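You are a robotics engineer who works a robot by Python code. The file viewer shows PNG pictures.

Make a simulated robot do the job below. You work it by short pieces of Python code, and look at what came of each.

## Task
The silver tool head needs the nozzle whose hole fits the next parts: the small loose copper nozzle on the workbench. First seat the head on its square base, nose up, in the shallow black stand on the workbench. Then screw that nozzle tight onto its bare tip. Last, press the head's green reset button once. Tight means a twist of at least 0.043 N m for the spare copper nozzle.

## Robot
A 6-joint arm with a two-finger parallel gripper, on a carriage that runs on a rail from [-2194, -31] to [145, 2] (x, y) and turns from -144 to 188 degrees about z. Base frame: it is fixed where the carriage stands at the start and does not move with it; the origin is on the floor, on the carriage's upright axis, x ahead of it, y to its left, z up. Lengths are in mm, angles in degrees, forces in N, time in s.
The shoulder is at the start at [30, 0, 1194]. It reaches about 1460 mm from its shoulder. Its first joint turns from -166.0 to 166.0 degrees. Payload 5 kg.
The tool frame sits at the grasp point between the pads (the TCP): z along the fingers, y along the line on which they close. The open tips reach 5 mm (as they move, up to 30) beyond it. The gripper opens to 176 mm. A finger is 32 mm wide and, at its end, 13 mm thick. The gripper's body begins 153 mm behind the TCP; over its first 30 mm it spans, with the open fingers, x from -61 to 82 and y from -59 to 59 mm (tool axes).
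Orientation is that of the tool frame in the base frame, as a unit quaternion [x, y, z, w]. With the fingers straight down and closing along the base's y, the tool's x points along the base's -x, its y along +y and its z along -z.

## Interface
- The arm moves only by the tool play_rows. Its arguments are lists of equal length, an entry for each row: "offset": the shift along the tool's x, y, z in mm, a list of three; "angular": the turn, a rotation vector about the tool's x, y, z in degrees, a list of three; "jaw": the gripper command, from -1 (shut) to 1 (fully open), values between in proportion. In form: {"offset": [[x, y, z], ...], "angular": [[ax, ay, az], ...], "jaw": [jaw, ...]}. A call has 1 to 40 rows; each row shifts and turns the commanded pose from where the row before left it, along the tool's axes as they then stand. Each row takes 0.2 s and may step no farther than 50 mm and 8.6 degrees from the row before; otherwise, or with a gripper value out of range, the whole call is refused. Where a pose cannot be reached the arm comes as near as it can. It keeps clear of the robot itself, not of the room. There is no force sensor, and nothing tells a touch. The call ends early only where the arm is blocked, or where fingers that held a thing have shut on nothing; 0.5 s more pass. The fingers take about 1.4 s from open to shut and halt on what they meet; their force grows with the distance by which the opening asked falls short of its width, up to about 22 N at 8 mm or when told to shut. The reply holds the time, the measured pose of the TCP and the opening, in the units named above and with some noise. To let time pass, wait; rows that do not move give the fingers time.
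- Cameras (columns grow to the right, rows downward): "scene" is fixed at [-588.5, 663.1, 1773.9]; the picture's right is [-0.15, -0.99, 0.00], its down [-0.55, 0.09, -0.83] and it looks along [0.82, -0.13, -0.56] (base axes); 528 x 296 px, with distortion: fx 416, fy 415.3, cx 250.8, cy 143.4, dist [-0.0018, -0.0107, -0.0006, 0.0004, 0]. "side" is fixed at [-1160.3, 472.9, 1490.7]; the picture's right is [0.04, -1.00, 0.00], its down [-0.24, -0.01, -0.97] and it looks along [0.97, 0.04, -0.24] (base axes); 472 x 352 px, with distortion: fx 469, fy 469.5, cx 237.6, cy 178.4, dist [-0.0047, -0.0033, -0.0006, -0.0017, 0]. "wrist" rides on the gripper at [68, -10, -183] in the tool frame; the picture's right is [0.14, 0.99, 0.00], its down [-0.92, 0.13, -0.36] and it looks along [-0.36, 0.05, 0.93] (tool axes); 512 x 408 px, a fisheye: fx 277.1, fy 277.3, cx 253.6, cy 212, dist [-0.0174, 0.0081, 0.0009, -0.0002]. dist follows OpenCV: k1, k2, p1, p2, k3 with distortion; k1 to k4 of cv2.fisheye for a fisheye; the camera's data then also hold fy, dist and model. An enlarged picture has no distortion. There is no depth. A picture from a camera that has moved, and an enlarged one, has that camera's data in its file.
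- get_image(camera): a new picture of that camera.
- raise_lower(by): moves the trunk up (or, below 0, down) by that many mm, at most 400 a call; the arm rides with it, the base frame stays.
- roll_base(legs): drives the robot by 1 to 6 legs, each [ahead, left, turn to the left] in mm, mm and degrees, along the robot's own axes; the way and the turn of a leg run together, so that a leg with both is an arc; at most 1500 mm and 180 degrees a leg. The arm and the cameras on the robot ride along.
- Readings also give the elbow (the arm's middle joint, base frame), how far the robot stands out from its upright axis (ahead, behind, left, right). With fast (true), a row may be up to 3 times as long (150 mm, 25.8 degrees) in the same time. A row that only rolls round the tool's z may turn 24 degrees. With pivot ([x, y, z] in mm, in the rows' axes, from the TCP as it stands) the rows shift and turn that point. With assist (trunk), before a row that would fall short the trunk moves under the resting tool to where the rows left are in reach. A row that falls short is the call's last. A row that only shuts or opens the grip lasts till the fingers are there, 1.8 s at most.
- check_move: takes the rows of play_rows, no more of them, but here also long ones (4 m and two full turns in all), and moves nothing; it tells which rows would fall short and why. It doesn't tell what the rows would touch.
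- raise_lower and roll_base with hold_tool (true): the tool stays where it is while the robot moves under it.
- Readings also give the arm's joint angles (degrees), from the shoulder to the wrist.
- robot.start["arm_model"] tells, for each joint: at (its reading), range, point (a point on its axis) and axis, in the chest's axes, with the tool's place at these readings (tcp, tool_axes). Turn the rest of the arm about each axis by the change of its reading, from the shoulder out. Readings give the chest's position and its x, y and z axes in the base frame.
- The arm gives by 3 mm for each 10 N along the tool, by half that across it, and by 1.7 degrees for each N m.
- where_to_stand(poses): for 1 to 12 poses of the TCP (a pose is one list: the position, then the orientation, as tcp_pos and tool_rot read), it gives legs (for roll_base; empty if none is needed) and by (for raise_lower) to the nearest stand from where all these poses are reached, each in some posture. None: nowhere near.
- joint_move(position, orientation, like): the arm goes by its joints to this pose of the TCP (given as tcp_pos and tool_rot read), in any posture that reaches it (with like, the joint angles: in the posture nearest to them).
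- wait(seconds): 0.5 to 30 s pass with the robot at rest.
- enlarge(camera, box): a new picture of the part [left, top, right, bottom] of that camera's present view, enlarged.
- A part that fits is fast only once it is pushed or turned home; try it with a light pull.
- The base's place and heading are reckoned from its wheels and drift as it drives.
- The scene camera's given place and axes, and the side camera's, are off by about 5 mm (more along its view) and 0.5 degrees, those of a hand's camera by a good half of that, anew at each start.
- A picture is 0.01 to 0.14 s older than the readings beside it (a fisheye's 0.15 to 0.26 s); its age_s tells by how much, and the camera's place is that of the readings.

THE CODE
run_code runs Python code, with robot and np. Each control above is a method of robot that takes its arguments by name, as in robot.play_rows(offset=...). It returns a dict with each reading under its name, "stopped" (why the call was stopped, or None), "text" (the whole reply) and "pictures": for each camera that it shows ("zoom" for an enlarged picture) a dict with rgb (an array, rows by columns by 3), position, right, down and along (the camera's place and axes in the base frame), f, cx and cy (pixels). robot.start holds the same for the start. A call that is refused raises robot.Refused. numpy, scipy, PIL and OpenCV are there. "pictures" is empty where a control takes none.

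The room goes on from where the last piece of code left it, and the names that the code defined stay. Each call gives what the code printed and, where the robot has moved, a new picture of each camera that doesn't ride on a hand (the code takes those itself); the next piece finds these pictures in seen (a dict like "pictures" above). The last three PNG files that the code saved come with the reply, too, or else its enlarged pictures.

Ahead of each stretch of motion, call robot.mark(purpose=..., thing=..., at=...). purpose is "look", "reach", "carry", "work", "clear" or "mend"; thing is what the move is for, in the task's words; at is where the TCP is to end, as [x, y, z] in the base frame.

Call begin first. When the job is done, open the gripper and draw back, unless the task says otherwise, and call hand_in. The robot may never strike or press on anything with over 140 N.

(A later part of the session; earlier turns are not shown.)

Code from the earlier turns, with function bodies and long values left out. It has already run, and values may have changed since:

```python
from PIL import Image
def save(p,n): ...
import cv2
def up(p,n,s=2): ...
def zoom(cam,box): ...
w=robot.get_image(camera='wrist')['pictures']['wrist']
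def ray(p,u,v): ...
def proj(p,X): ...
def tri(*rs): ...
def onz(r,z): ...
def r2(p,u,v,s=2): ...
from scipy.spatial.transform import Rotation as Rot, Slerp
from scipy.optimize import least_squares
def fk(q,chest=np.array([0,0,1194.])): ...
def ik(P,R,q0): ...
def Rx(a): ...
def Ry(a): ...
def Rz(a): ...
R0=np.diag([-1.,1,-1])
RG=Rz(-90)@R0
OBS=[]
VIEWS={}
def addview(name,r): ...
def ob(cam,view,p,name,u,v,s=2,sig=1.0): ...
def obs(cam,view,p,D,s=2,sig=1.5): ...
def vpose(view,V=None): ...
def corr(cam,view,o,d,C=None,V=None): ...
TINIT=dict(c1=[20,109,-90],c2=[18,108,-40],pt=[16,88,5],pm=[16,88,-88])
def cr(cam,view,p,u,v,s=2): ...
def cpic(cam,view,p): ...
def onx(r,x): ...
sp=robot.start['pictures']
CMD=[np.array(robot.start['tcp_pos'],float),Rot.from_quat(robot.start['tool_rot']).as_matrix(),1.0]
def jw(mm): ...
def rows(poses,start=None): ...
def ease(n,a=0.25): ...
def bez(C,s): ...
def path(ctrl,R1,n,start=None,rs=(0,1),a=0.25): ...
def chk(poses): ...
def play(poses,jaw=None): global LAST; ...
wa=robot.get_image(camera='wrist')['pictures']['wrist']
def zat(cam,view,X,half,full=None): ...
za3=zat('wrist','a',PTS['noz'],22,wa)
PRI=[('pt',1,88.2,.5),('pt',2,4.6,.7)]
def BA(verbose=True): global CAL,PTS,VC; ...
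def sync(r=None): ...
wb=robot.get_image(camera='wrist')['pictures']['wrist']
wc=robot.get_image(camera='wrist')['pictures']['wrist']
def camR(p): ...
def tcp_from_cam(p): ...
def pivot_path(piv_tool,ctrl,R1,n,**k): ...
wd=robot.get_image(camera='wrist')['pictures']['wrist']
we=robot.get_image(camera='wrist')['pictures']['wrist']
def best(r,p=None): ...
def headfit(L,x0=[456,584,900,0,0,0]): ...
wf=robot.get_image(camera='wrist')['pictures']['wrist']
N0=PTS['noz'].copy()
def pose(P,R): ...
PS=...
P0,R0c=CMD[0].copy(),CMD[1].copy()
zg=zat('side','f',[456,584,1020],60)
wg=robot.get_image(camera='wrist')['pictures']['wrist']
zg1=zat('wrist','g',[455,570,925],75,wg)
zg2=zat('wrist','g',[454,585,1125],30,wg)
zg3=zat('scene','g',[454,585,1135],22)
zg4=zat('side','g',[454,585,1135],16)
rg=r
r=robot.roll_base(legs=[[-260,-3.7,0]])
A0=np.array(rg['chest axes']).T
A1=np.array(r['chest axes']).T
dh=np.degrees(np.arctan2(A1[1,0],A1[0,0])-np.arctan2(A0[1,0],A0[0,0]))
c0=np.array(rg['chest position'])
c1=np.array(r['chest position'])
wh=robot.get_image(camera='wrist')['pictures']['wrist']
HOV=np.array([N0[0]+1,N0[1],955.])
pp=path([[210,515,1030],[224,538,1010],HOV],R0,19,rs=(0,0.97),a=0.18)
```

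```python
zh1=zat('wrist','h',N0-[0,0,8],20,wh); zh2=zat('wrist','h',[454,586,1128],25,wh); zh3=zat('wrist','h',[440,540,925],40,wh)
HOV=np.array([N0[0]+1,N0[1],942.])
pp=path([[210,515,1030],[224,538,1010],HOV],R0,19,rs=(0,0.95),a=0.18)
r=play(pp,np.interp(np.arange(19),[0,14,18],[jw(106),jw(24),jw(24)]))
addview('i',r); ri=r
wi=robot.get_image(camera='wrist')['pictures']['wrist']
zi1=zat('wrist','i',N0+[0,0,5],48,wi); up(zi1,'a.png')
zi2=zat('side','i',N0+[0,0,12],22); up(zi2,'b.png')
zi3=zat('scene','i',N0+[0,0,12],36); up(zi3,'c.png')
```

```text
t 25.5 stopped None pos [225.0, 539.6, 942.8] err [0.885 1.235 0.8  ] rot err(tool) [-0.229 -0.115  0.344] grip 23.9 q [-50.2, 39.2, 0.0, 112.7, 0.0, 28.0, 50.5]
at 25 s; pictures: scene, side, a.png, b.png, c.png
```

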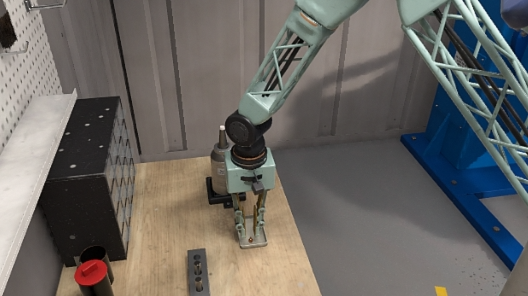

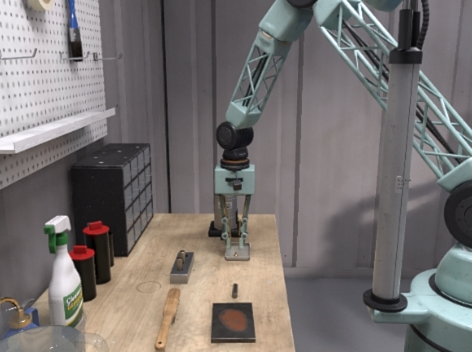

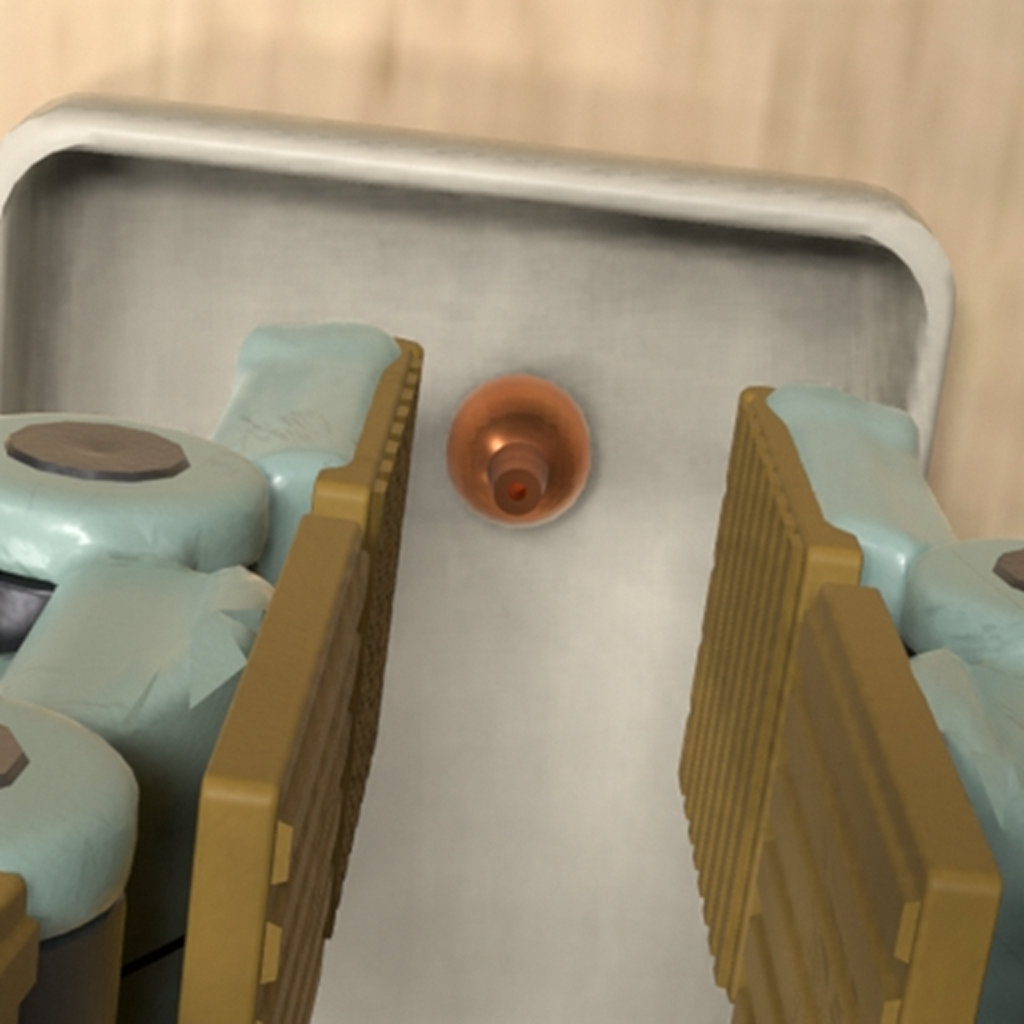

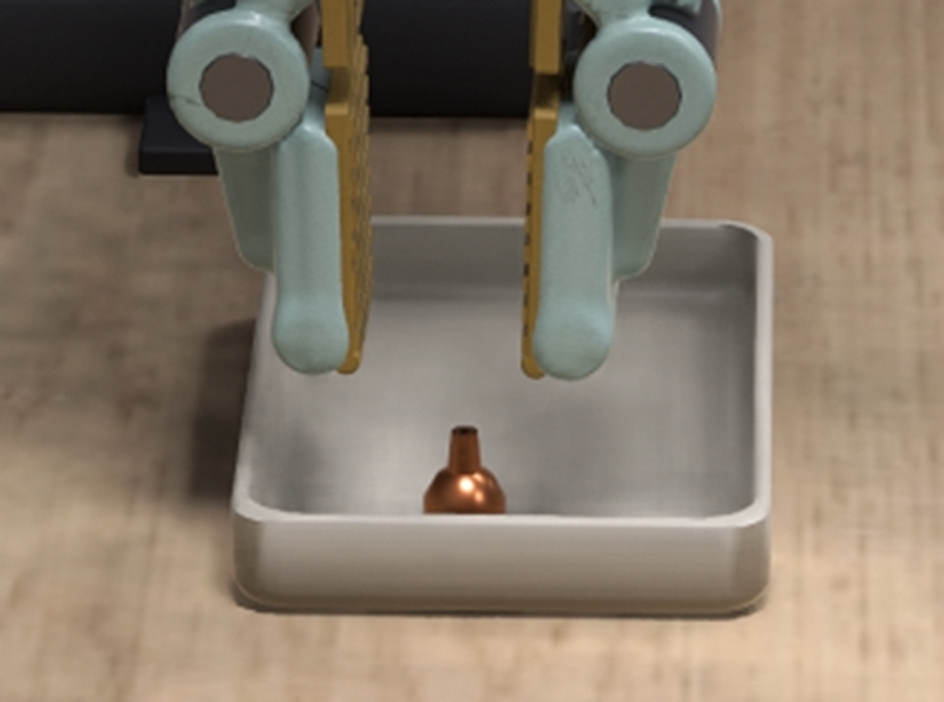

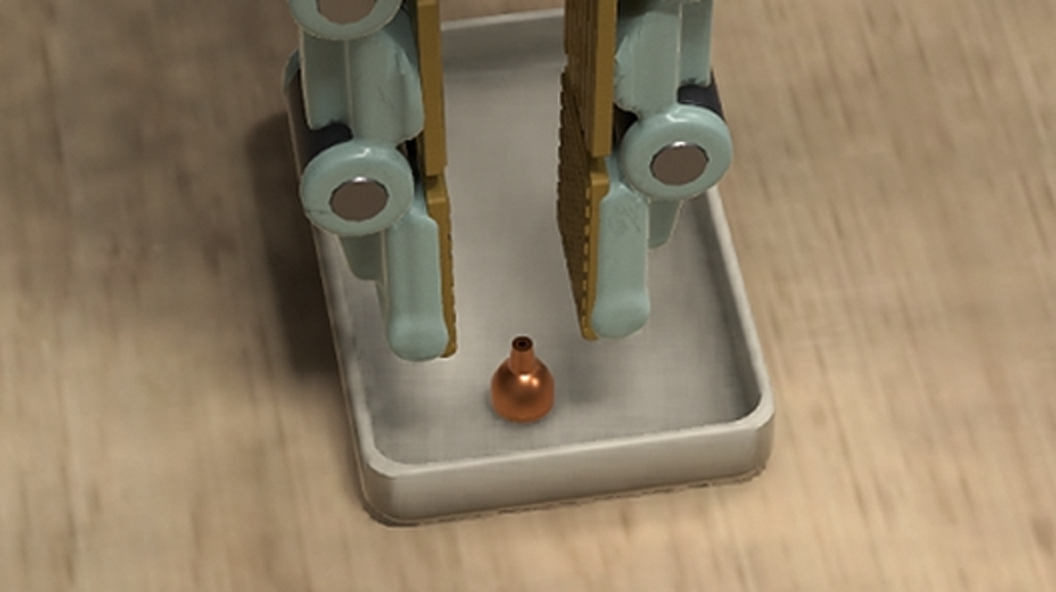

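```python
def BA(verbose=True,show=None):
    global CAL,PTS,VC
    key=lambda n: n[1] if isinstance(n,tuple) else n
    names=sorted({key(o['name']) for o in OBS}); views=sorted({o['view'] for o in OBS})
    x0=[]
    for n in names:
        oo=[o for o in OBS if key(o['name'])==n]
        if n in PTS: x0+=list(PTS[n])
        elif isinstance(oo[0]['name'],tuple): x0+=list(TINIT[n])
        else: x0+=list(tri(*[corr(o['cam'],o['view'],o['o'],o['d']) for o in oo])[0])
    nv=len(views); x0=np.r_[CAL['scene'],CAL['side'],CAL['wrist'],np.concatenate([VC.get(v,np.zeros(6)) for v in views]),x0,0,0]
    def unpack(x):
        return {c:x[6*i:6*i+6] for i,c in enumerate(('scene','side','wrist'))},{v:x[18+6*i:24+6*i] for i,v in enumerate(views)},{n:x[18+6*nv+3*i:21+6*nv+3*i] for i,n in enumerate(names)}
    def f(x):
        C,V,P=unpack(x); res=[]
        vp={v:vpose(v,V) for v in views}; dR={c:Rot.from_rotvec(np.radians(C[c][3:])).as_matrix() for c in C}
        for o in OBS:
            c=o['cam']; t2,R2=vp[o['view']]
            if c!='wrist': oo,dd=o['o']+C[c][:3],dR[c]@o['d']
            else:
                t,R=VIEWS[o['view']]; oo,dd=t2+R2@(R.T@(o['o']-t)+C[c][:3]),R2@(dR[c]@(R.T@o['d']))
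            n=o['name']
            X=t2+R2@(P[n[1]]*[n[2],n[3],1]) if isinstance(n,tuple) else P[n]
            res+=list(((X-oo)/np.linalg.norm(X-oo)-dd)/o['sig'])
        for c,(sp_,sa) in dict(scene=(5,.4),side=(5,.4),wrist=(3,.25)).items(): res+=list(C[c][:3]/sp_)+list(C[c][3:]/sa)
        for v in views:
            off=np.r_[x[-2:],0] if v not in 'sabcdefg' else 0
            res+=list((vp[v][0]-off-MEAS[v])/.6)+list(V[v][3:]/.1)
        res+=list(x[-2:]/4)
        for n,i,m,s_ in PRI: res.append((P[n][i]-m)/s_)
        sz=[P[n][2] for n in names if n.startswith('spot')]; res+=list((np.array(sz)-np.mean(sz))/.3)
        return np.array(res)
    s=least_squares(f,x0,loss='soft_l1',f_scale=2,max_nfev=25); CAL,VC,PTS=unpack(s.x)
    if verbose:
        cov=np.linalg.pinv(s.jac.T@s.jac); sd=unpack(np.sqrt(np.diag(cov)))
        for c in CAL: print(c,CAL[c],sd[0][c])
        for v in VC: print(v,VC[v])
        print('base off',s.x[-2:])
        for n in (show or PTS): print(n,PTS[n].round(1),sd[2][n].round(1))
        e=np.linalg.norm(s.fun[:3*len(OBS)].reshape(-1,3),axis=1)
        print('rms',np.sqrt((e**2).mean()),[(o['cam'],o['view'],o['name'],round(a,1)) for o,a in zip(OBS,e) if a>2])
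# make each view's pose consistent with its camera record
WP=dict(s=w,a=wa,b=wb,c=wc,d=wd,e=we,f=wf,g=wg,h=wh,i=wi)
RAW={k:VIEWS[k] for k in WP}
cs=np.array([RAW[k][1].T@(WP[k]['position']-RAW[k][0]) for k in WP]); print(cs.mean(0),cs.std(0))
C0=cs.mean(0); RCs=Rot.from_matrix([RAW[k][1].T@camR(WP[k]) for k in WP]); RC=RCs.mean().as_matrix(); print(np.degrees((RCs*RCs.mean().inv()).as_rotvec()).std(0))
MEAS={}
def setview(k,t,p):
    VIEWS[k]=tcp_from_cam(p); MEAS[k]=(np.array(t)+VIEWS[k][0])/2
for k in WP: setview(k,RAW[k][0],WP[k])
TINIT['pti']=[16,12,29]; TINIT['c2i']=[17,30,-15]
for cam,p,L in (('wrist',zi1,[(743,390),(421,345),None,(98,448)]),('side',zi2,[(358,371),(524,375),(237,87),(645,95)]),('scene',zi3,[(455,354),(584,338),(358,201),(679,165)])):
    for (k,sy),uv in zip((('pti',1),('pti',-1),('c2i',1),('c2i',-1)),L):
        if uv: ob(cam,'i',p,('T',k,1,sy),*uv,sig=1.5)
ob('wrist','i',zi1,('T','pti',-1,1),679,782,sig=2)
obs('wrist','i',zi1,dict(noz=(517,490)),sig=1);obs('side','i',zi2,dict(noz=(464,430)),sig=1);obs('scene','i',zi3,dict(noz=(522,344)),sig=1)
obs('wrist','g',zg1,dict(sn=(117,560),sf=(899,645),t1=(82,539),t2=(36,628),t3=(931,631),t4=(961,728)))
obs('wrist','g',zg2,dict(TIP=(527,484)));obs('scene','g',zg3,dict(TIP=(531,321)),sig=1);obs('side','g',zg4,dict(TIP=(480,381)),sig=1)
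BA(show=['noz','TIP','pti','c2i','pt','pta','sn','sf','spot'])
t,R=vpose('i'); print('pose',t,np.degrees(Rot.from_matrix(R0.T@R).as_rotvec()),'noz in tool',R.T@(PTS['noz']-t))
up(zh1,'a.png');up(zh2,'b.png');up(zh3,'c.png')
```

```text
[  68.437   -9.382 -182.67 ] [1.087 1.337 0.915]
[0.086 0.073 0.069]
scene [-6.11  -3.034  2.128  0.405  0.149 -0.055] [2.339 2.35  2.326 0.086 0.099 0.092]
side [-3.166 -1.251 -3.343  0.042 -0.047  0.041] [2.88  2.807 2.931 0.087 0.094 0.09 ]
wrist [-2.981  0.088  1.008 -0.078 -0.014  0.19 ] [0.458 0.31  0.615 0.07  0.104 0.067]
a [ 0.847 -0.357  1.029 -0.008 -0.048  0.046]
e [-0.553 -0.878  0.73  -0.039 -0.041  0.023]
f [ 0.477 -0.602 -0.651  0.061 -0.013 -0.105]
g [-0.226  0.248  0.939 -0.042  0.03   0.097]
i [ 1.536 -0.91  -0.058 -0.032 -0.012 -0.018]
s [-0.099  0.494 -0.767 -0.048  0.074 -0.022]
base off [0.606 0.225]
noz [223.1 538.  899.2] [0.8 0.7 0.6]
TIP [ 455.6  585.4 1130.9] [0.5 0.5 0.5]
pti [16.  12.2 28.4] [0.2 0.1 0.6]
c2i [ 17.8  29.9 -16.5] [0.3 0.2 0.8]
pt [15.8 88.6  4.3] [0.3 0.4 0.6]
pta [15.7 69.2 18.6] [0.3 0.4 0.8]
sn [382.7 584.1 890.6] [0.5 0.6 0.5]
sf [531.  586.4 890.5] [0.4 0.5 0.5]
spot [406.1 674.7 879.9] [0.6 0.6 0.6]
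rms 0.6193111442870703 []
pose [224.703 540.97  942.782] [-0.169 -0.002  0.349] noz in tool [ 1.56  -3.113 43.608]
at 25 s; pictures: a.png, b.png, c.png
```

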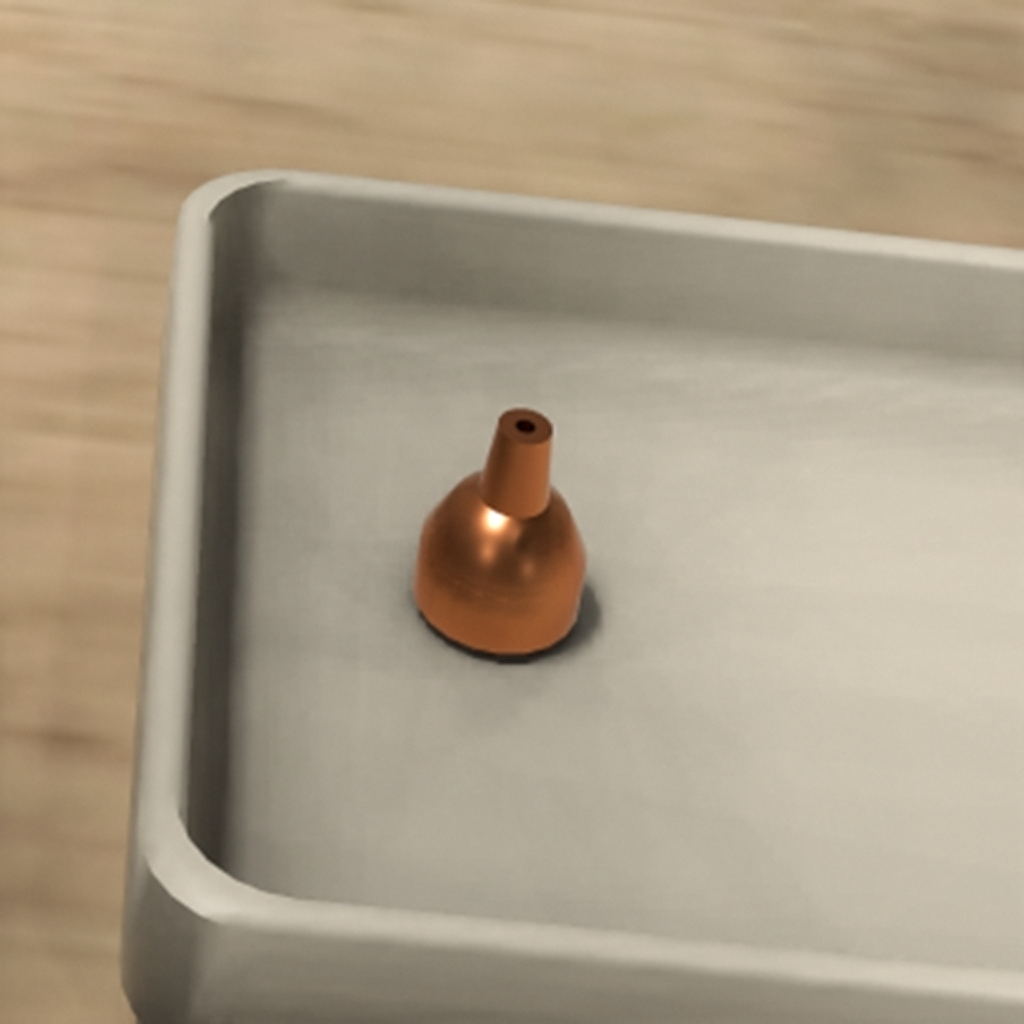

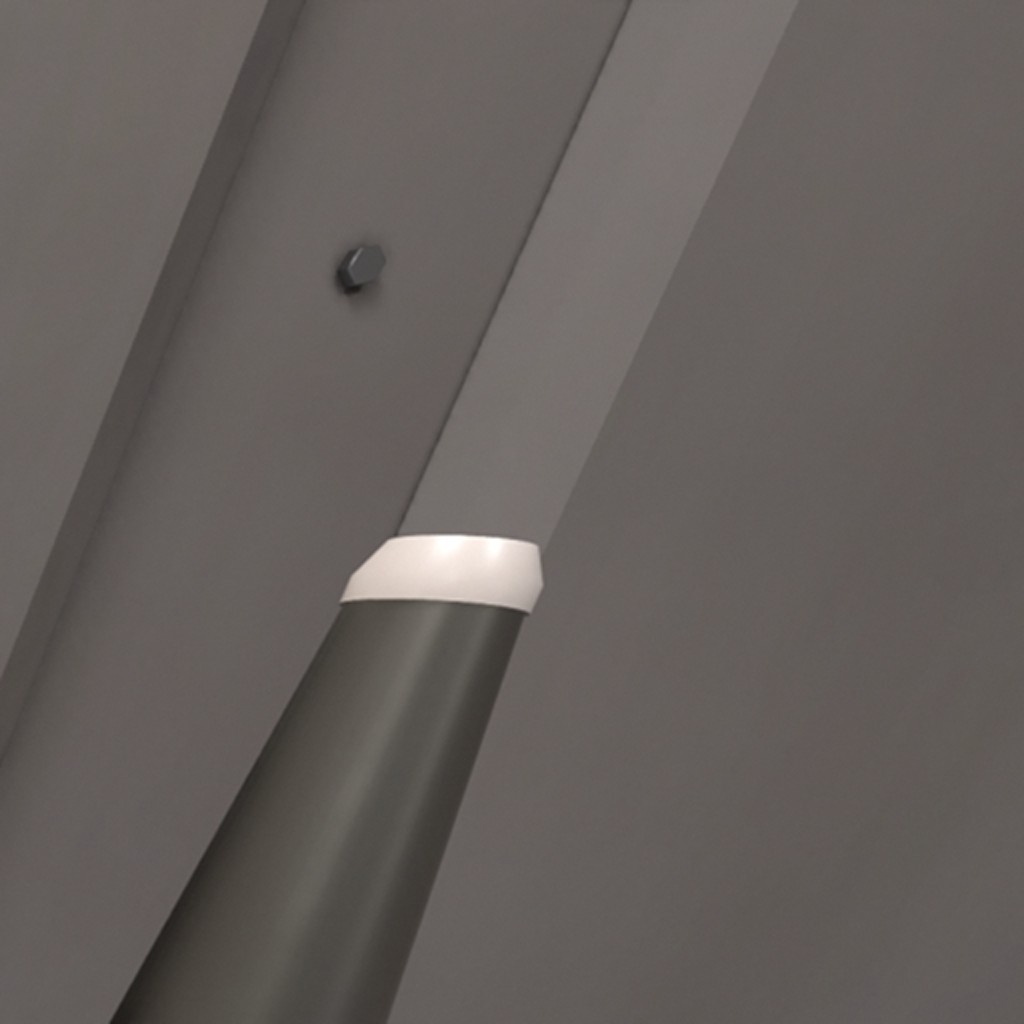

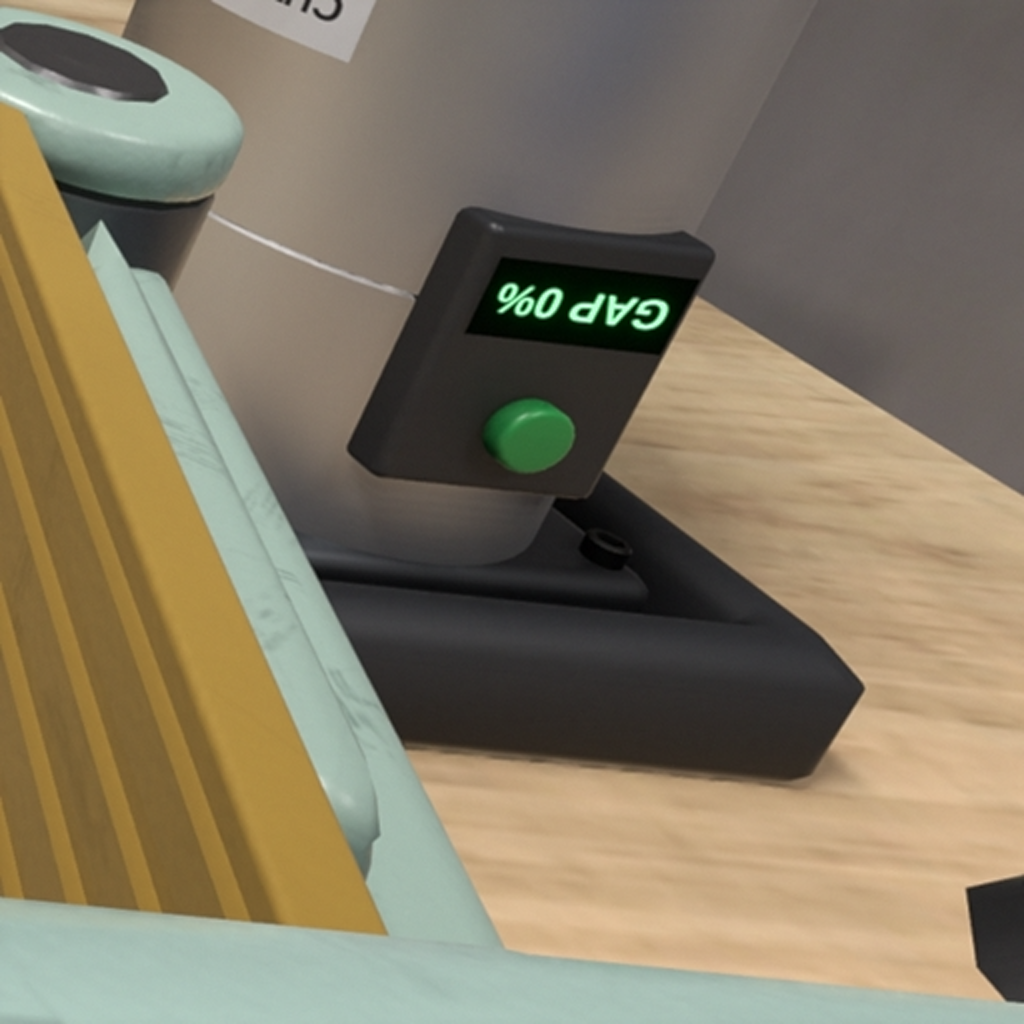

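```python
obs('wrist','h',zh1,dict(noz=(525,426)),sig=1); obs('wrist','h',zh2,dict(TIP=(464,543))); obs('wrist','h',zh3,dict(BTN=(535,439),SFT=(613,542)))
obs('wrist','g',zg1,dict(BTN=(527,554),SFT=(719,669))); obs('side','g',zg,dict(BTN=(569,537)),sig=2)
BA(show=['noz','TIP','BTN','pti'])
t,R=vpose('i'); print('pose',t,np.degrees(Rot.from_matrix(R0.T@R).as_rotvec()),'noz in tool',R.T@(PTS['noz']-t))
def circ(c,rad,n=60):
    a=np.linspace(0,2*np.pi,n); return np.array(c)+rad*np.stack([np.cos(a),np.sin(a),0*a],1)
def overlay(cam,view,p,curves,name,s=4,crop=None):
    im=cv2.resize(p['rgb'],None,fx=s,fy=s,interpolation=cv2.INTER_CUBIC); q=cpic(cam,view,p); allp=[]
    for c in curves:
        uv=(proj(q,c)+.5)*s-.5; allp.append(uv)
        for a in uv: cv2.circle(im,(int(round(a[0])),int(round(a[1]))),1,(0,255,255),-1)
    if crop:
        m=np.concatenate(allp).mean(0).astype(int); im=im[max(0,m[1]-crop):m[1]+crop,max(0,m[0]-crop):m[0]+crop]
    Image.fromarray(im).save(name)
N0=PTS['noz']
def nozc(top): return [circ(np.array(top)-[0,0,h],rr) for h,rr in ((0,1.9),(6.2,2.4),(11.7,6.05),(16,6.05))]
overlay('wrist','h',zh1,nozc(N0),'a.png',crop=330); overlay('wrist','a',za3,nozc(N0),'b.png',crop=300); overlay('side','i',zi2,nozc(N0),'c.png',s=8,crop=300)
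print('rim inner',onz(cr('wrist','i',zi1,520,197),895.5))
```

```text
scene [-5.967 -3.475  2.037  0.4    0.148 -0.032] [2.284 2.25  2.273 0.083 0.095 0.088]
side [-3.088 -2.017 -3.742  0.035 -0.062  0.068] [2.866 2.69  2.845 0.083 0.091 0.087]
wrist [-2.997 -0.003  0.959 -0.1   -0.016  0.194] [0.439 0.285 0.576 0.065 0.098 0.063]
a [ 0.792 -0.401  1.016 -0.02  -0.048  0.028]
e [-0.51  -0.857  0.771 -0.032 -0.04   0.013]
f [ 0.515 -0.585 -0.612  0.065 -0.012 -0.115]
g [-0.246  0.286  1.021 -0.043  0.023  0.078]
h [-0.15  -0.007  0.83  -0.045  0.015  0.102]
i [ 1.708 -1.113 -0.047 -0.03  -0.028 -0.019]
s [-0.088  0.5   -0.799 -0.026  0.069 -0.034]
base off [ 0.024 -0.117]
noz [223.4 537.8 899. ] [0.7 0.6 0.5]
TIP [ 455.6  585.4 1131. ] [0.5 0.5 0.4]
BTN [456.5 539.1 930.9] [0.4 0.7 0.6]
pti [16.  12.2 28.4] [0.2 0.1 0.6]
rms 0.6113558011841796 []
pose [224.874 540.767 942.794] [-0.167 -0.019  0.349] noz in tool [ 1.42  -3.118 43.803]
rim inner [200.3 535.  895.5]
at 25 s; pictures: a.png, b.png, c.png
```

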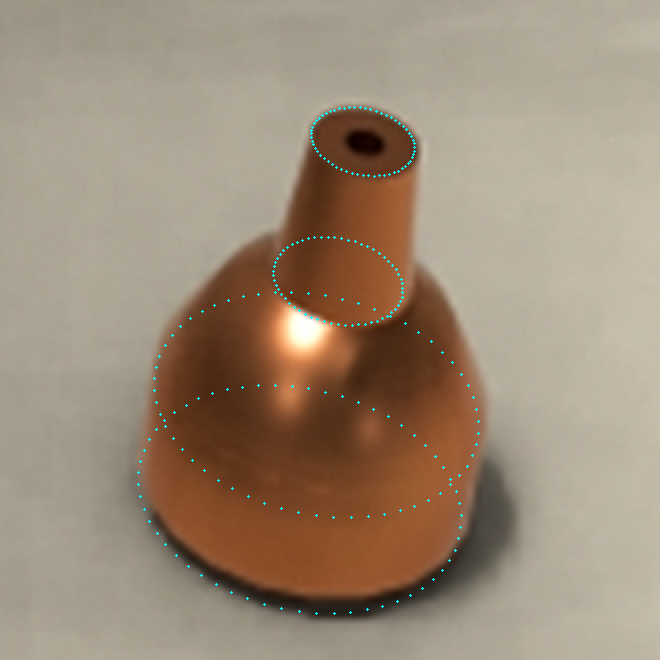

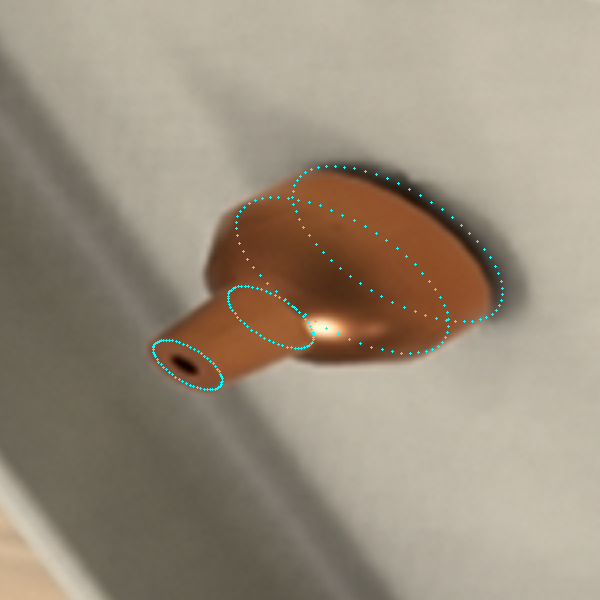

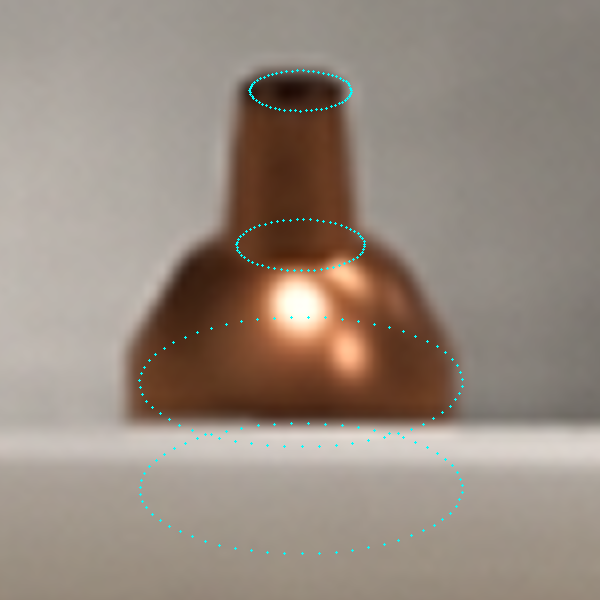

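```python
# re-anchor the tracked command on the measured pose
CMD[0],CMD[1]=vpose('i')
GN=np.array([N0[0],N0[1]+0.1,911.9])
robot.mark(purpose='reach',thing='small loose copper nozzle',at=GN.round(1).tolist())
r=play(path([GN+[0,0,20],GN+[0,0,8],GN],R0,5),[jw(19.5)]*5)
def look(k,r):
    p=robot.get_image(camera='wrist')['pictures']['wrist']; WP[k]=p; setview(k,r['tcp_pos'],p); return p
wj=look('j',r)
zj1=zoom('wrist',[213,156,293,236]); up(zj1,'a.png')
zj2=zat('side','i',N0+[0,0,8],22); up(zj2,'b.png')
zj3=zat('scene','i',N0+[0,0,8],36); up(zj3,'c.png')
```

```text
t 26.7 stopped None pos [222.5, 535.3, 911.9] err [-0.95  -2.586  0.   ] rot err(tool) [ 0.458  0.115 -0.229] grip 19.6 q [-50.2, 41.5, 0.0, 113.1, -0.5, 25.8, 50.5]
at 27 s; pictures: scene, side, a.png, b.png, c.png
```

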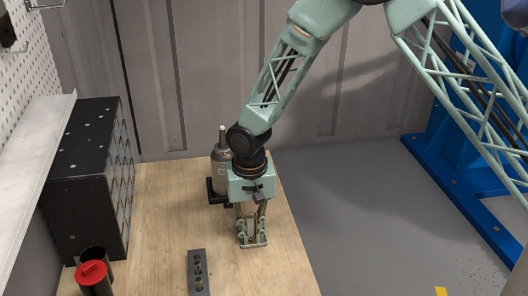

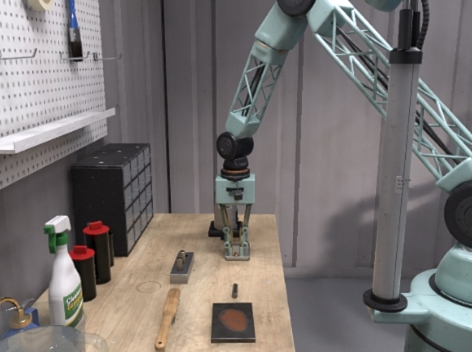

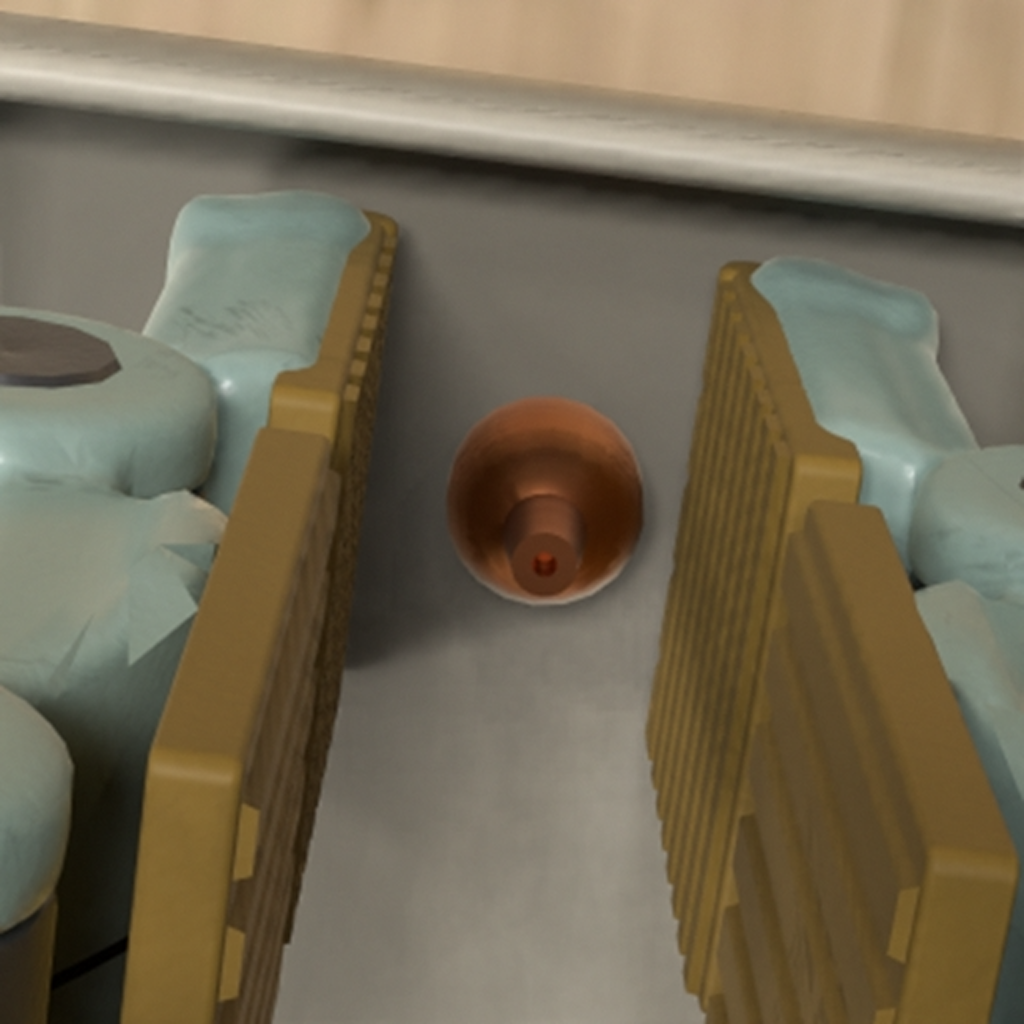

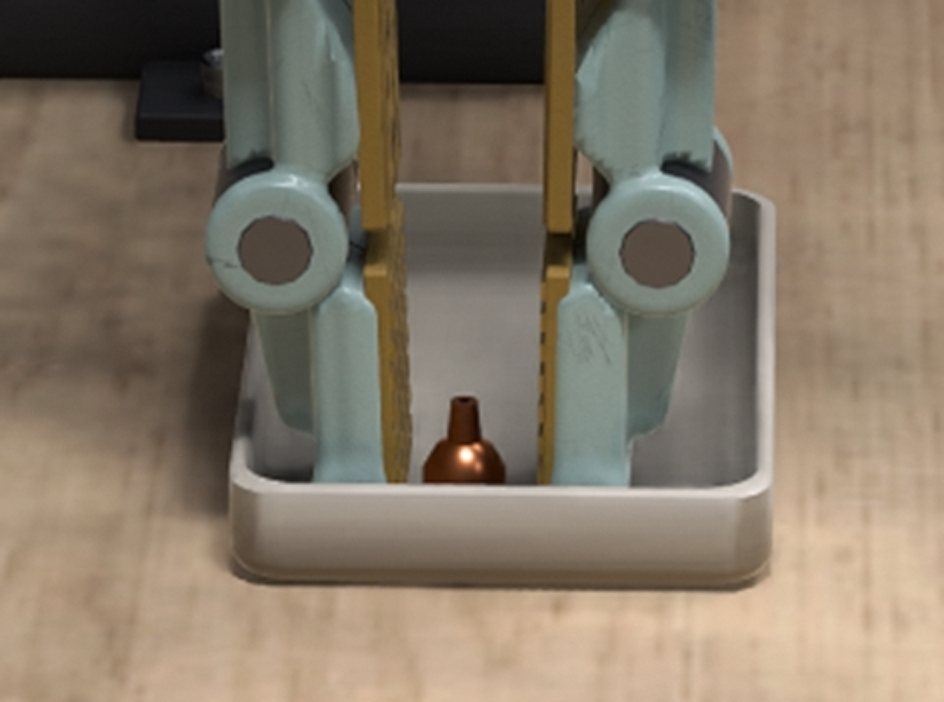

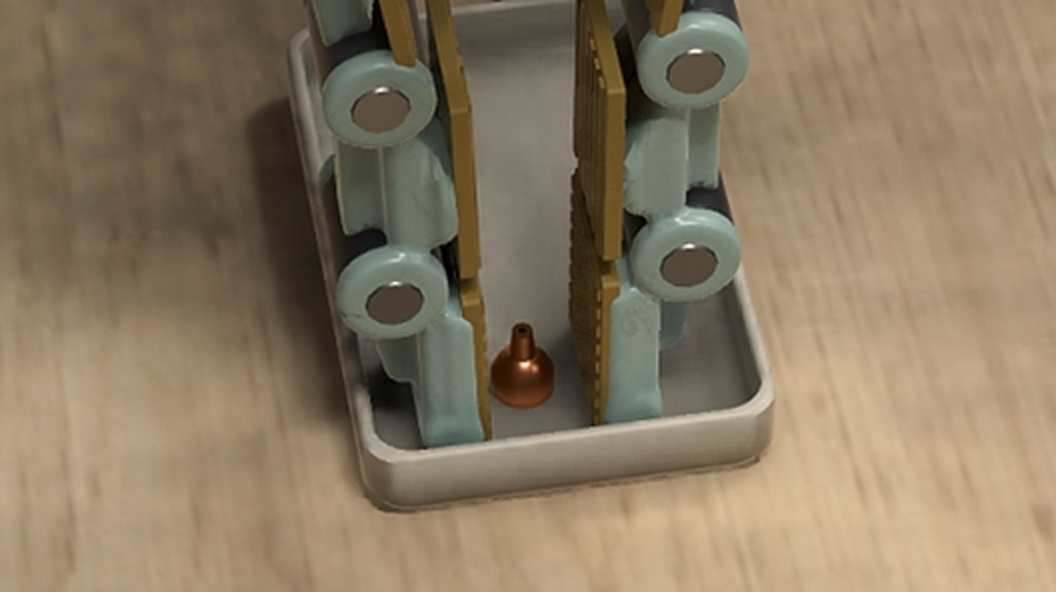

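```python
def tray_(view,p,u,v,s=2):
    o,d=corr('wrist',view,*r2(p,u,v,s)); t,R=vpose(view); return R.T@(o-t),R.T@d
TINIT['ptj']=[16,10,28]; TINIT['c2j']=[17,28,-17]
for cam,p,L in (('wrist',zj1,[(724,266),(397,220),None,(28,351)]),('side',zj2,[None,None,(275,250),(657,253)]),('scene',zj3,[None,None,(394,303),(688,266)])):
    for (k,sy),uv in zip((('ptj',1),('ptj',-1),('c2j',1),('c2j',-1)),L):
        if uv: ob(cam,'j',p,('T',k,1,sy),*uv,sig=2 if uv[0]>50 else 6)
ob('wrist','j',zj1,('T','ptj',-1,1),647,745,sig=2)
obs('wrist','j',zj1,dict(noz=(545,564)),sig=1);obs('side','j',zj2,dict(noz=(464,400)),sig=1);obs('scene','j',zj3,dict(noz=(522,329)),sig=1)
BA(show=['noz','ptj','c2j','pti','c2i'])
t,R=vpose('j'); print('pose',t,np.degrees(Rot.from_matrix(R0.T@R).as_rotvec()),'noz in tool',R.T@(PTS['noz']-t))
print(onz(tray_('j',zj1,724,266),28),onz(tray_('j',zj1,397,220),28),onz(tray_('j',zj1,647,745),28),onz(tray_('j',zj1,545,564),13))
```

```text
scene [-6.22  -3.455  2.12   0.394  0.146 -0.029] [2.281 2.226 2.271 0.082 0.095 0.087]
side [-3.319 -2.228 -3.744  0.029 -0.064  0.075] [2.86  2.649 2.808 0.082 0.09  0.085]
wrist [-2.983 -0.075  0.871 -0.109 -0.019  0.189] [0.437 0.278 0.567 0.064 0.097 0.062]
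a [ 0.807 -0.411  0.982 -0.021 -0.047  0.031]
e [-0.514 -0.842  0.765 -0.031 -0.039  0.012]
f [ 0.509 -0.573 -0.616  0.066 -0.011 -0.115]
g [-0.248  0.303  1.016 -0.041  0.022  0.082]
h [-0.121  0.096  0.81  -0.043  0.013  0.107]
i [ 1.693 -1.121 -0.136 -0.04  -0.026 -0.024]
j [ 0.538 -0.988 -0.191  0.006 -0.002  0.005]
s [-0.094  0.461 -0.822 -0.018  0.07  -0.034]
base off [0.331 0.018]
noz [223.4 537.8 898.9] [0.7 0.6 0.5]
ptj [16.1 10.2 27.4] [0.2 0.2 0.8]
c2j [ 17.7  27.8 -17. ] [0.7 0.3 1. ]
pti [16.  12.2 28.4] [0.2 0.1 0.6]
c2i [ 17.8  30.  -16.4] [0.3 0.2 0.7]
rms 0.6095261924393903 []
pose [223.42  536.679 912.445] [ 0.311  0.036 -0.212] noz in tool [-0.033  1.195 13.501]
[15.8 10.3 28. ] [ 16.  -10.1  28. ] [-16.3  10.3  28. ] [ 0.2  1.2 13. ]
at 27 s; pictures: none, as the robot has not moved
```

```python
CMD[0],CMD[1]=vpose('j')
GN=np.array([223.4,537.6,911.9])
r=play([(GN,CMD[1]),(GN,CMD[1]),(GN,CMD[1])],[jw(19.5),jw(15.5),-1])
wk=look('k',r)
zk1=zoom('wrist',[213,156,293,236]); up(zk1,'a.png')
zk2=zat('side','i',N0+[0,0,8],22); up(zk2,'b.png')
if 8<r['grip_width']<14:
    robot.mark(purpose='carry',thing='small loose copper nozzle',at=[455.6,585.4,1159])
    r=play(path([GN+[0,0,35]],R0,4))
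    wl=look('l',r)
    zl1=zoom('wrist',[213,156,293,236]); up(zl1,'a.png')
    zl2=zat('side','i',N0+[0,0,35],16); up(zl2,'b.png')
    zl3=zat('scene','i',N0+[0,0,35],26); up(zl3,'c.png')
```

```text
t 27.7 stopped None pos [223.5, 537.0, 911.4] err [ 0.1 -0.6 -0.5] rot err(tool) [ 0.033 -0.035  0.097] grip 12.6 q [-50.2, 41.5, 0.0, 113.1, -0.5, 25.6, 50.6]
t 29.0 stopped None pos [222.7, 537.6, 946.4] err [-0.7  0.  -0.5] rot err(tool) [ 0.229 -0.115 -0.115] grip 12.6 q [-50.3, 38.8, 0.0, 112.9, -0.5, 28.4, 50.6]
at 29 s; pictures: scene, side, a.png, b.png, c.png
```

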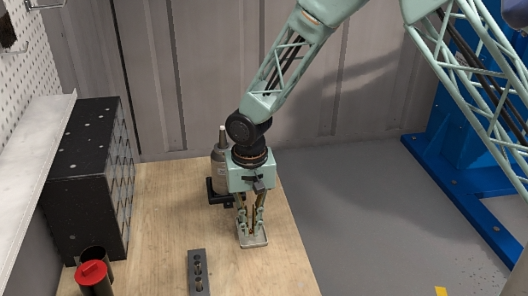

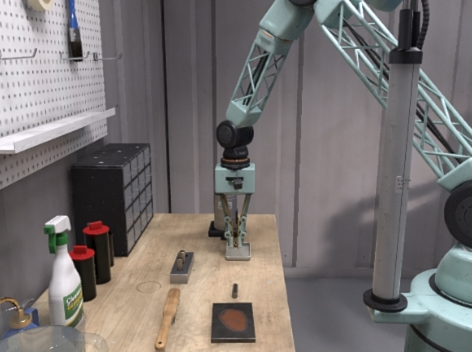

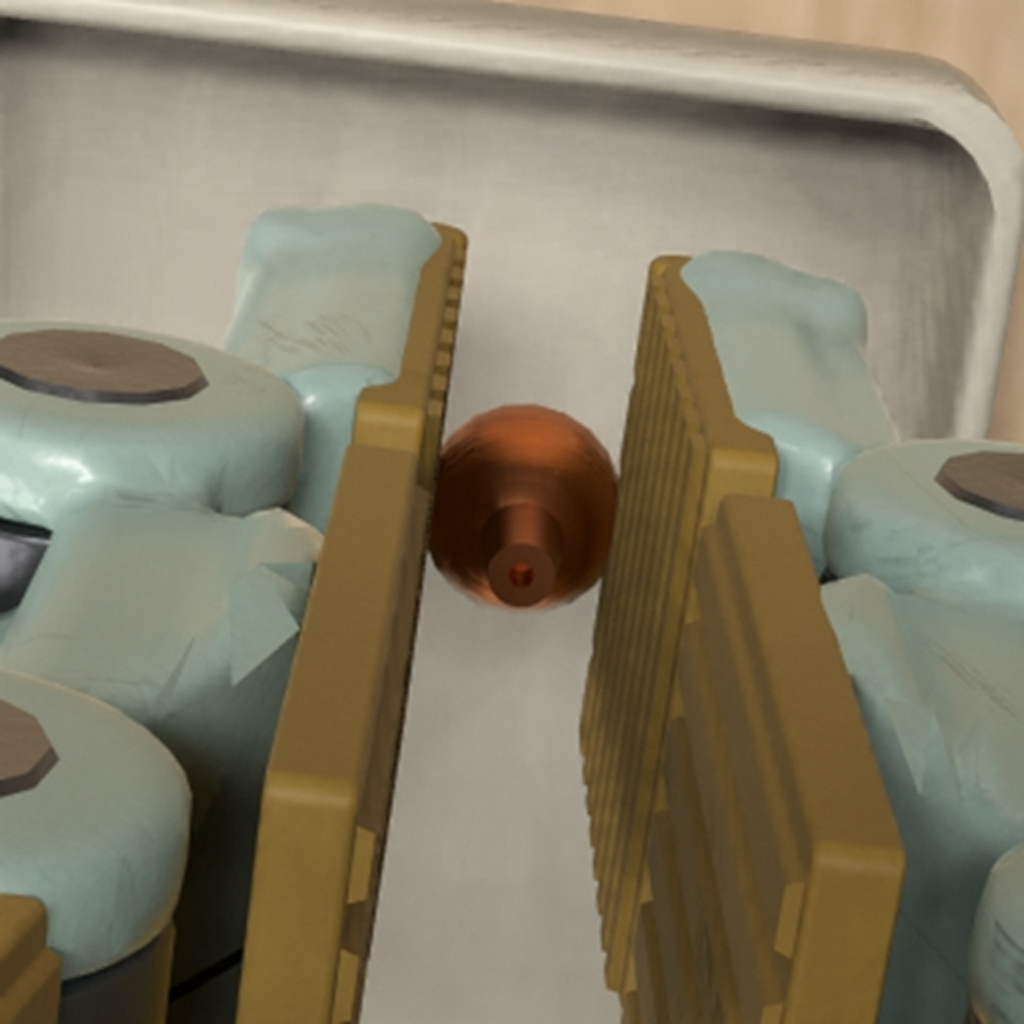

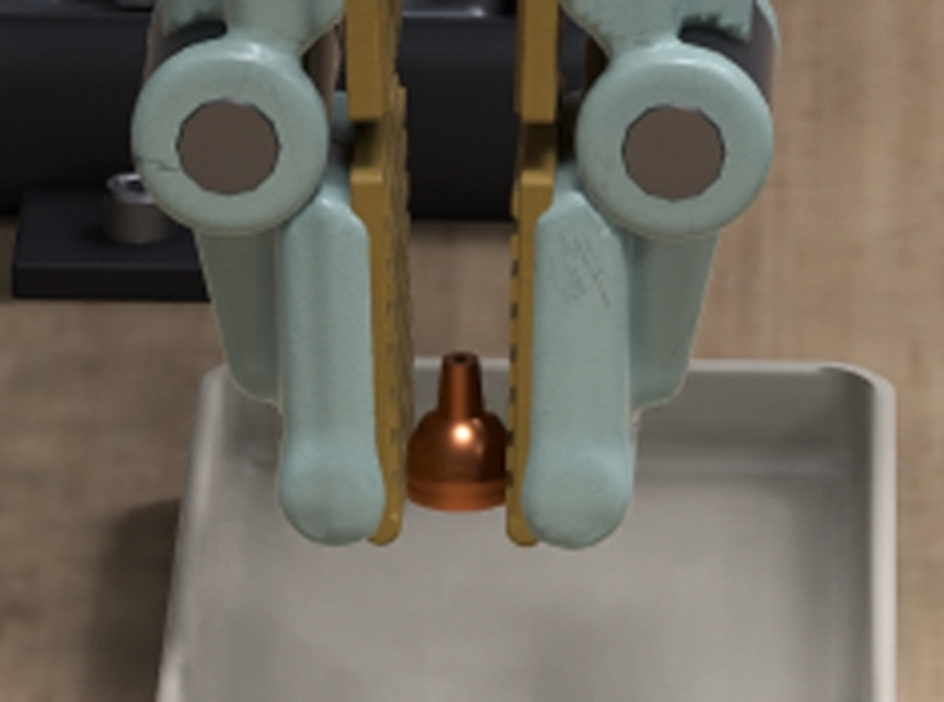

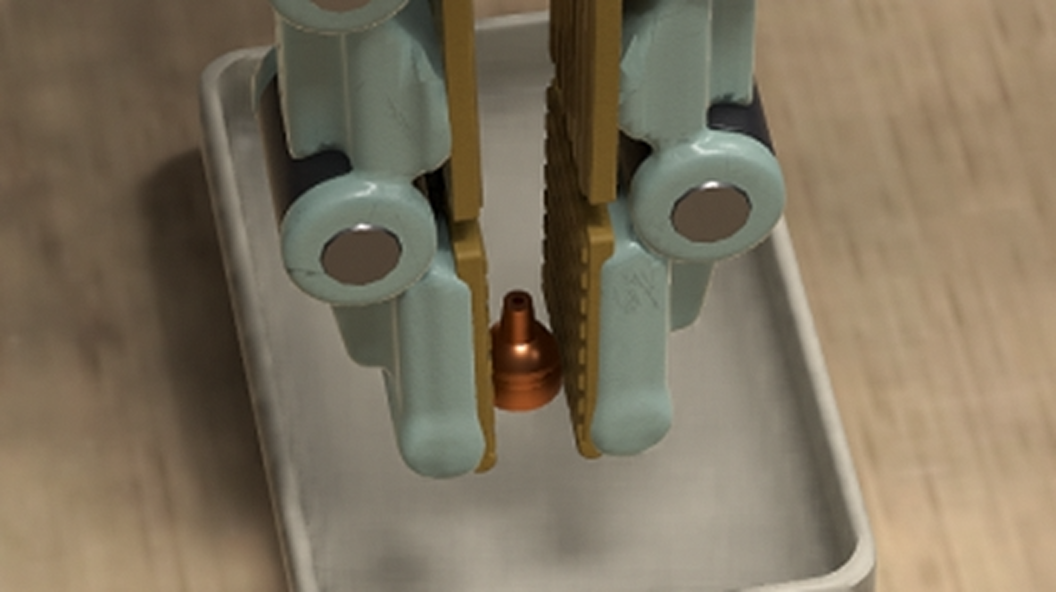

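```python
TINIT['ptl']=[16,6,28]; TINIT['c2l']=[17,24,-17]; TINIT['nzl']=[0,0,12]
for cam,p,L in (('wrist',zl1,[(654,259),(466,231),None,(97,366),(521,574)]),('side',zl2,[(400,542),(508,543),(228,148),(673,151),(460,356)]),('scene',zl3,[(494,468),(580,458),(362,255),(711,213),(517,298)])):
    for (k,sy),uv in zip((('ptl',1),('ptl',-1),('c2l',1),('c2l',-1),('nzl',1)),L):
        if uv: ob(cam,'l',p,('T',k,1,sy),*uv,sig=1 if k=='nzl' else 1.7)
ob('wrist','l',zl1,('T','ptl',-1,1),580,738,sig=2)
BA(show=['ptl','c2l','nzl','TIP'])
t,R=vpose('l'); print(t,CMD[0],np.degrees(Rot.from_matrix(R0.T@R).as_rotvec()))
TIP=PTS['TIP'].copy()
HV=TIP+[0,0,28+12]
P0=CMD[0].copy()
pp=[(bez([P0,P0+[0,0,200],[330,560,1270],HV+[0,0,70],HV],s),Rz(180*u)@R0) for s,u in zip(ease(25,0.2),ease(25,0.12))]
chk(pp)
for p,R in pp[10:]: print(p.round(0),np.linalg.norm(p[:2]-TIP[:2]).round(0),(p[2]-28-TIP[2]).round(0))
```

```text
scene [-6.02  -3.492  2.217  0.394  0.153 -0.029] [2.245 2.189 2.255 0.08  0.094 0.086]
side [-3.135 -2.276 -3.578  0.028 -0.059  0.077] [2.817 2.603 2.744 0.081 0.088 0.084]
wrist [-2.935 -0.077  0.86  -0.109 -0.022  0.187] [0.43  0.266 0.561 0.063 0.097 0.061]
a [ 0.799 -0.445  1.014 -0.021 -0.05   0.029]
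e [-0.519 -0.831  0.769 -0.032 -0.039  0.013]
f [ 0.503 -0.564 -0.61   0.066 -0.01  -0.114]
g [-0.255  0.317  1.025 -0.042  0.023  0.083]
h [-0.109  0.16   0.811 -0.049  0.014  0.108]
i [ 1.738 -1.135 -0.053 -0.039 -0.026 -0.025]
j [ 0.601 -0.999 -0.172  0.006 -0.002  0.004]
l [ 0.23   0.258  0.109 -0.002 -0.003 -0.004]
s [-0.074  0.465 -0.822 -0.016  0.07  -0.033]
base off [0.314 0.121]
ptl [16.   5.8 27.3] [0.2 0.1 0.6]
c2l [ 17.7  23.6 -17.9] [0.3 0.2 0.8]
nzl [-0.5 -0.1 12.7] [0.3 0.1 0.8]
TIP [ 455.5  585.4 1131. ] [0.5 0.5 0.4]
rms 0.5859319405166302 []
[222.835 538.133 945.986] [223.4 537.6 946.9] [ 0.152 -0.063 -0.158]
max step 33.3 8.2
every row is in reach
[ 310.  556. 1187.] 148.0 28.0
[ 327.  559. 1200.] 131.0 41.0
[ 345.  563. 1210.] 113.0 51.0
[ 362.  566. 1218.] 95.0 59.0
[ 379.  570. 1222.] 78.0 63.0
[ 395.  573. 1223.] 62.0 64.0
[ 410.  576. 1221.] 46.0 62.0
[ 424.  579. 1217.] 32.0 58.0
[ 436.  581. 1210.] 20.0 51.0
[ 445.  583. 1201.] 11.0 42.0
[ 451.  584. 1192.] 5.0 33.0
[ 454.  585. 1183.] 2.0 24.0
[ 455.  585. 1177.] 0.0 17.0
[ 456.  585. 1172.] 0.0 13.0
[ 456.  585. 1171.] 0.0 12.0
at 29 s; pictures: scene, side
```

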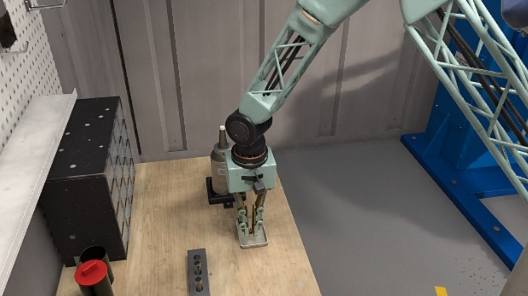

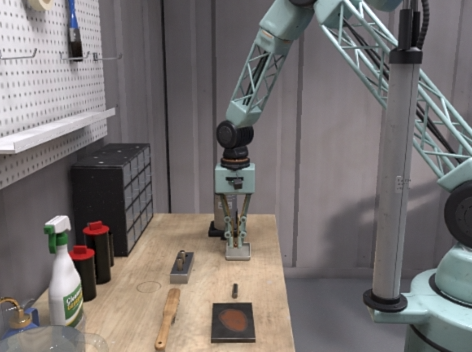

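```python
pp=[(bez([P0,P0+[0,0,170],[330,560,1240],HV+[0,0,55],HV],s),Rz(180*u)@R0) for s,u in zip(ease(25,0.2),ease(25,0.12))]
robot.mark(purpose='carry',thing='small loose copper nozzle',at=[455.5,585.4,1159])
r=play(pp)
wm=look('m',r)
zm1=zoom('wrist',[213,156,293,236]); up(zm1,'a.png')
zm2=zat('side','i',TIP+[0,0,12],16); up(zm2,'b.png')
zm3=zat('scene','i',TIP+[0,0,12],26); up(zm3,'c.png')
```

```text
t 34.3 stopped None pos [454.2, 583.1, 1170.3] err [-1.331 -2.254 -0.712] rot err(tool) [0.    0.    0.344] grip 12.6 q [-40.7, 40.3, 0.0, 74.5, 0.1, 65.1, -139.1]
at 34 s; pictures: scene, side, a.png, b.png, c.png
```

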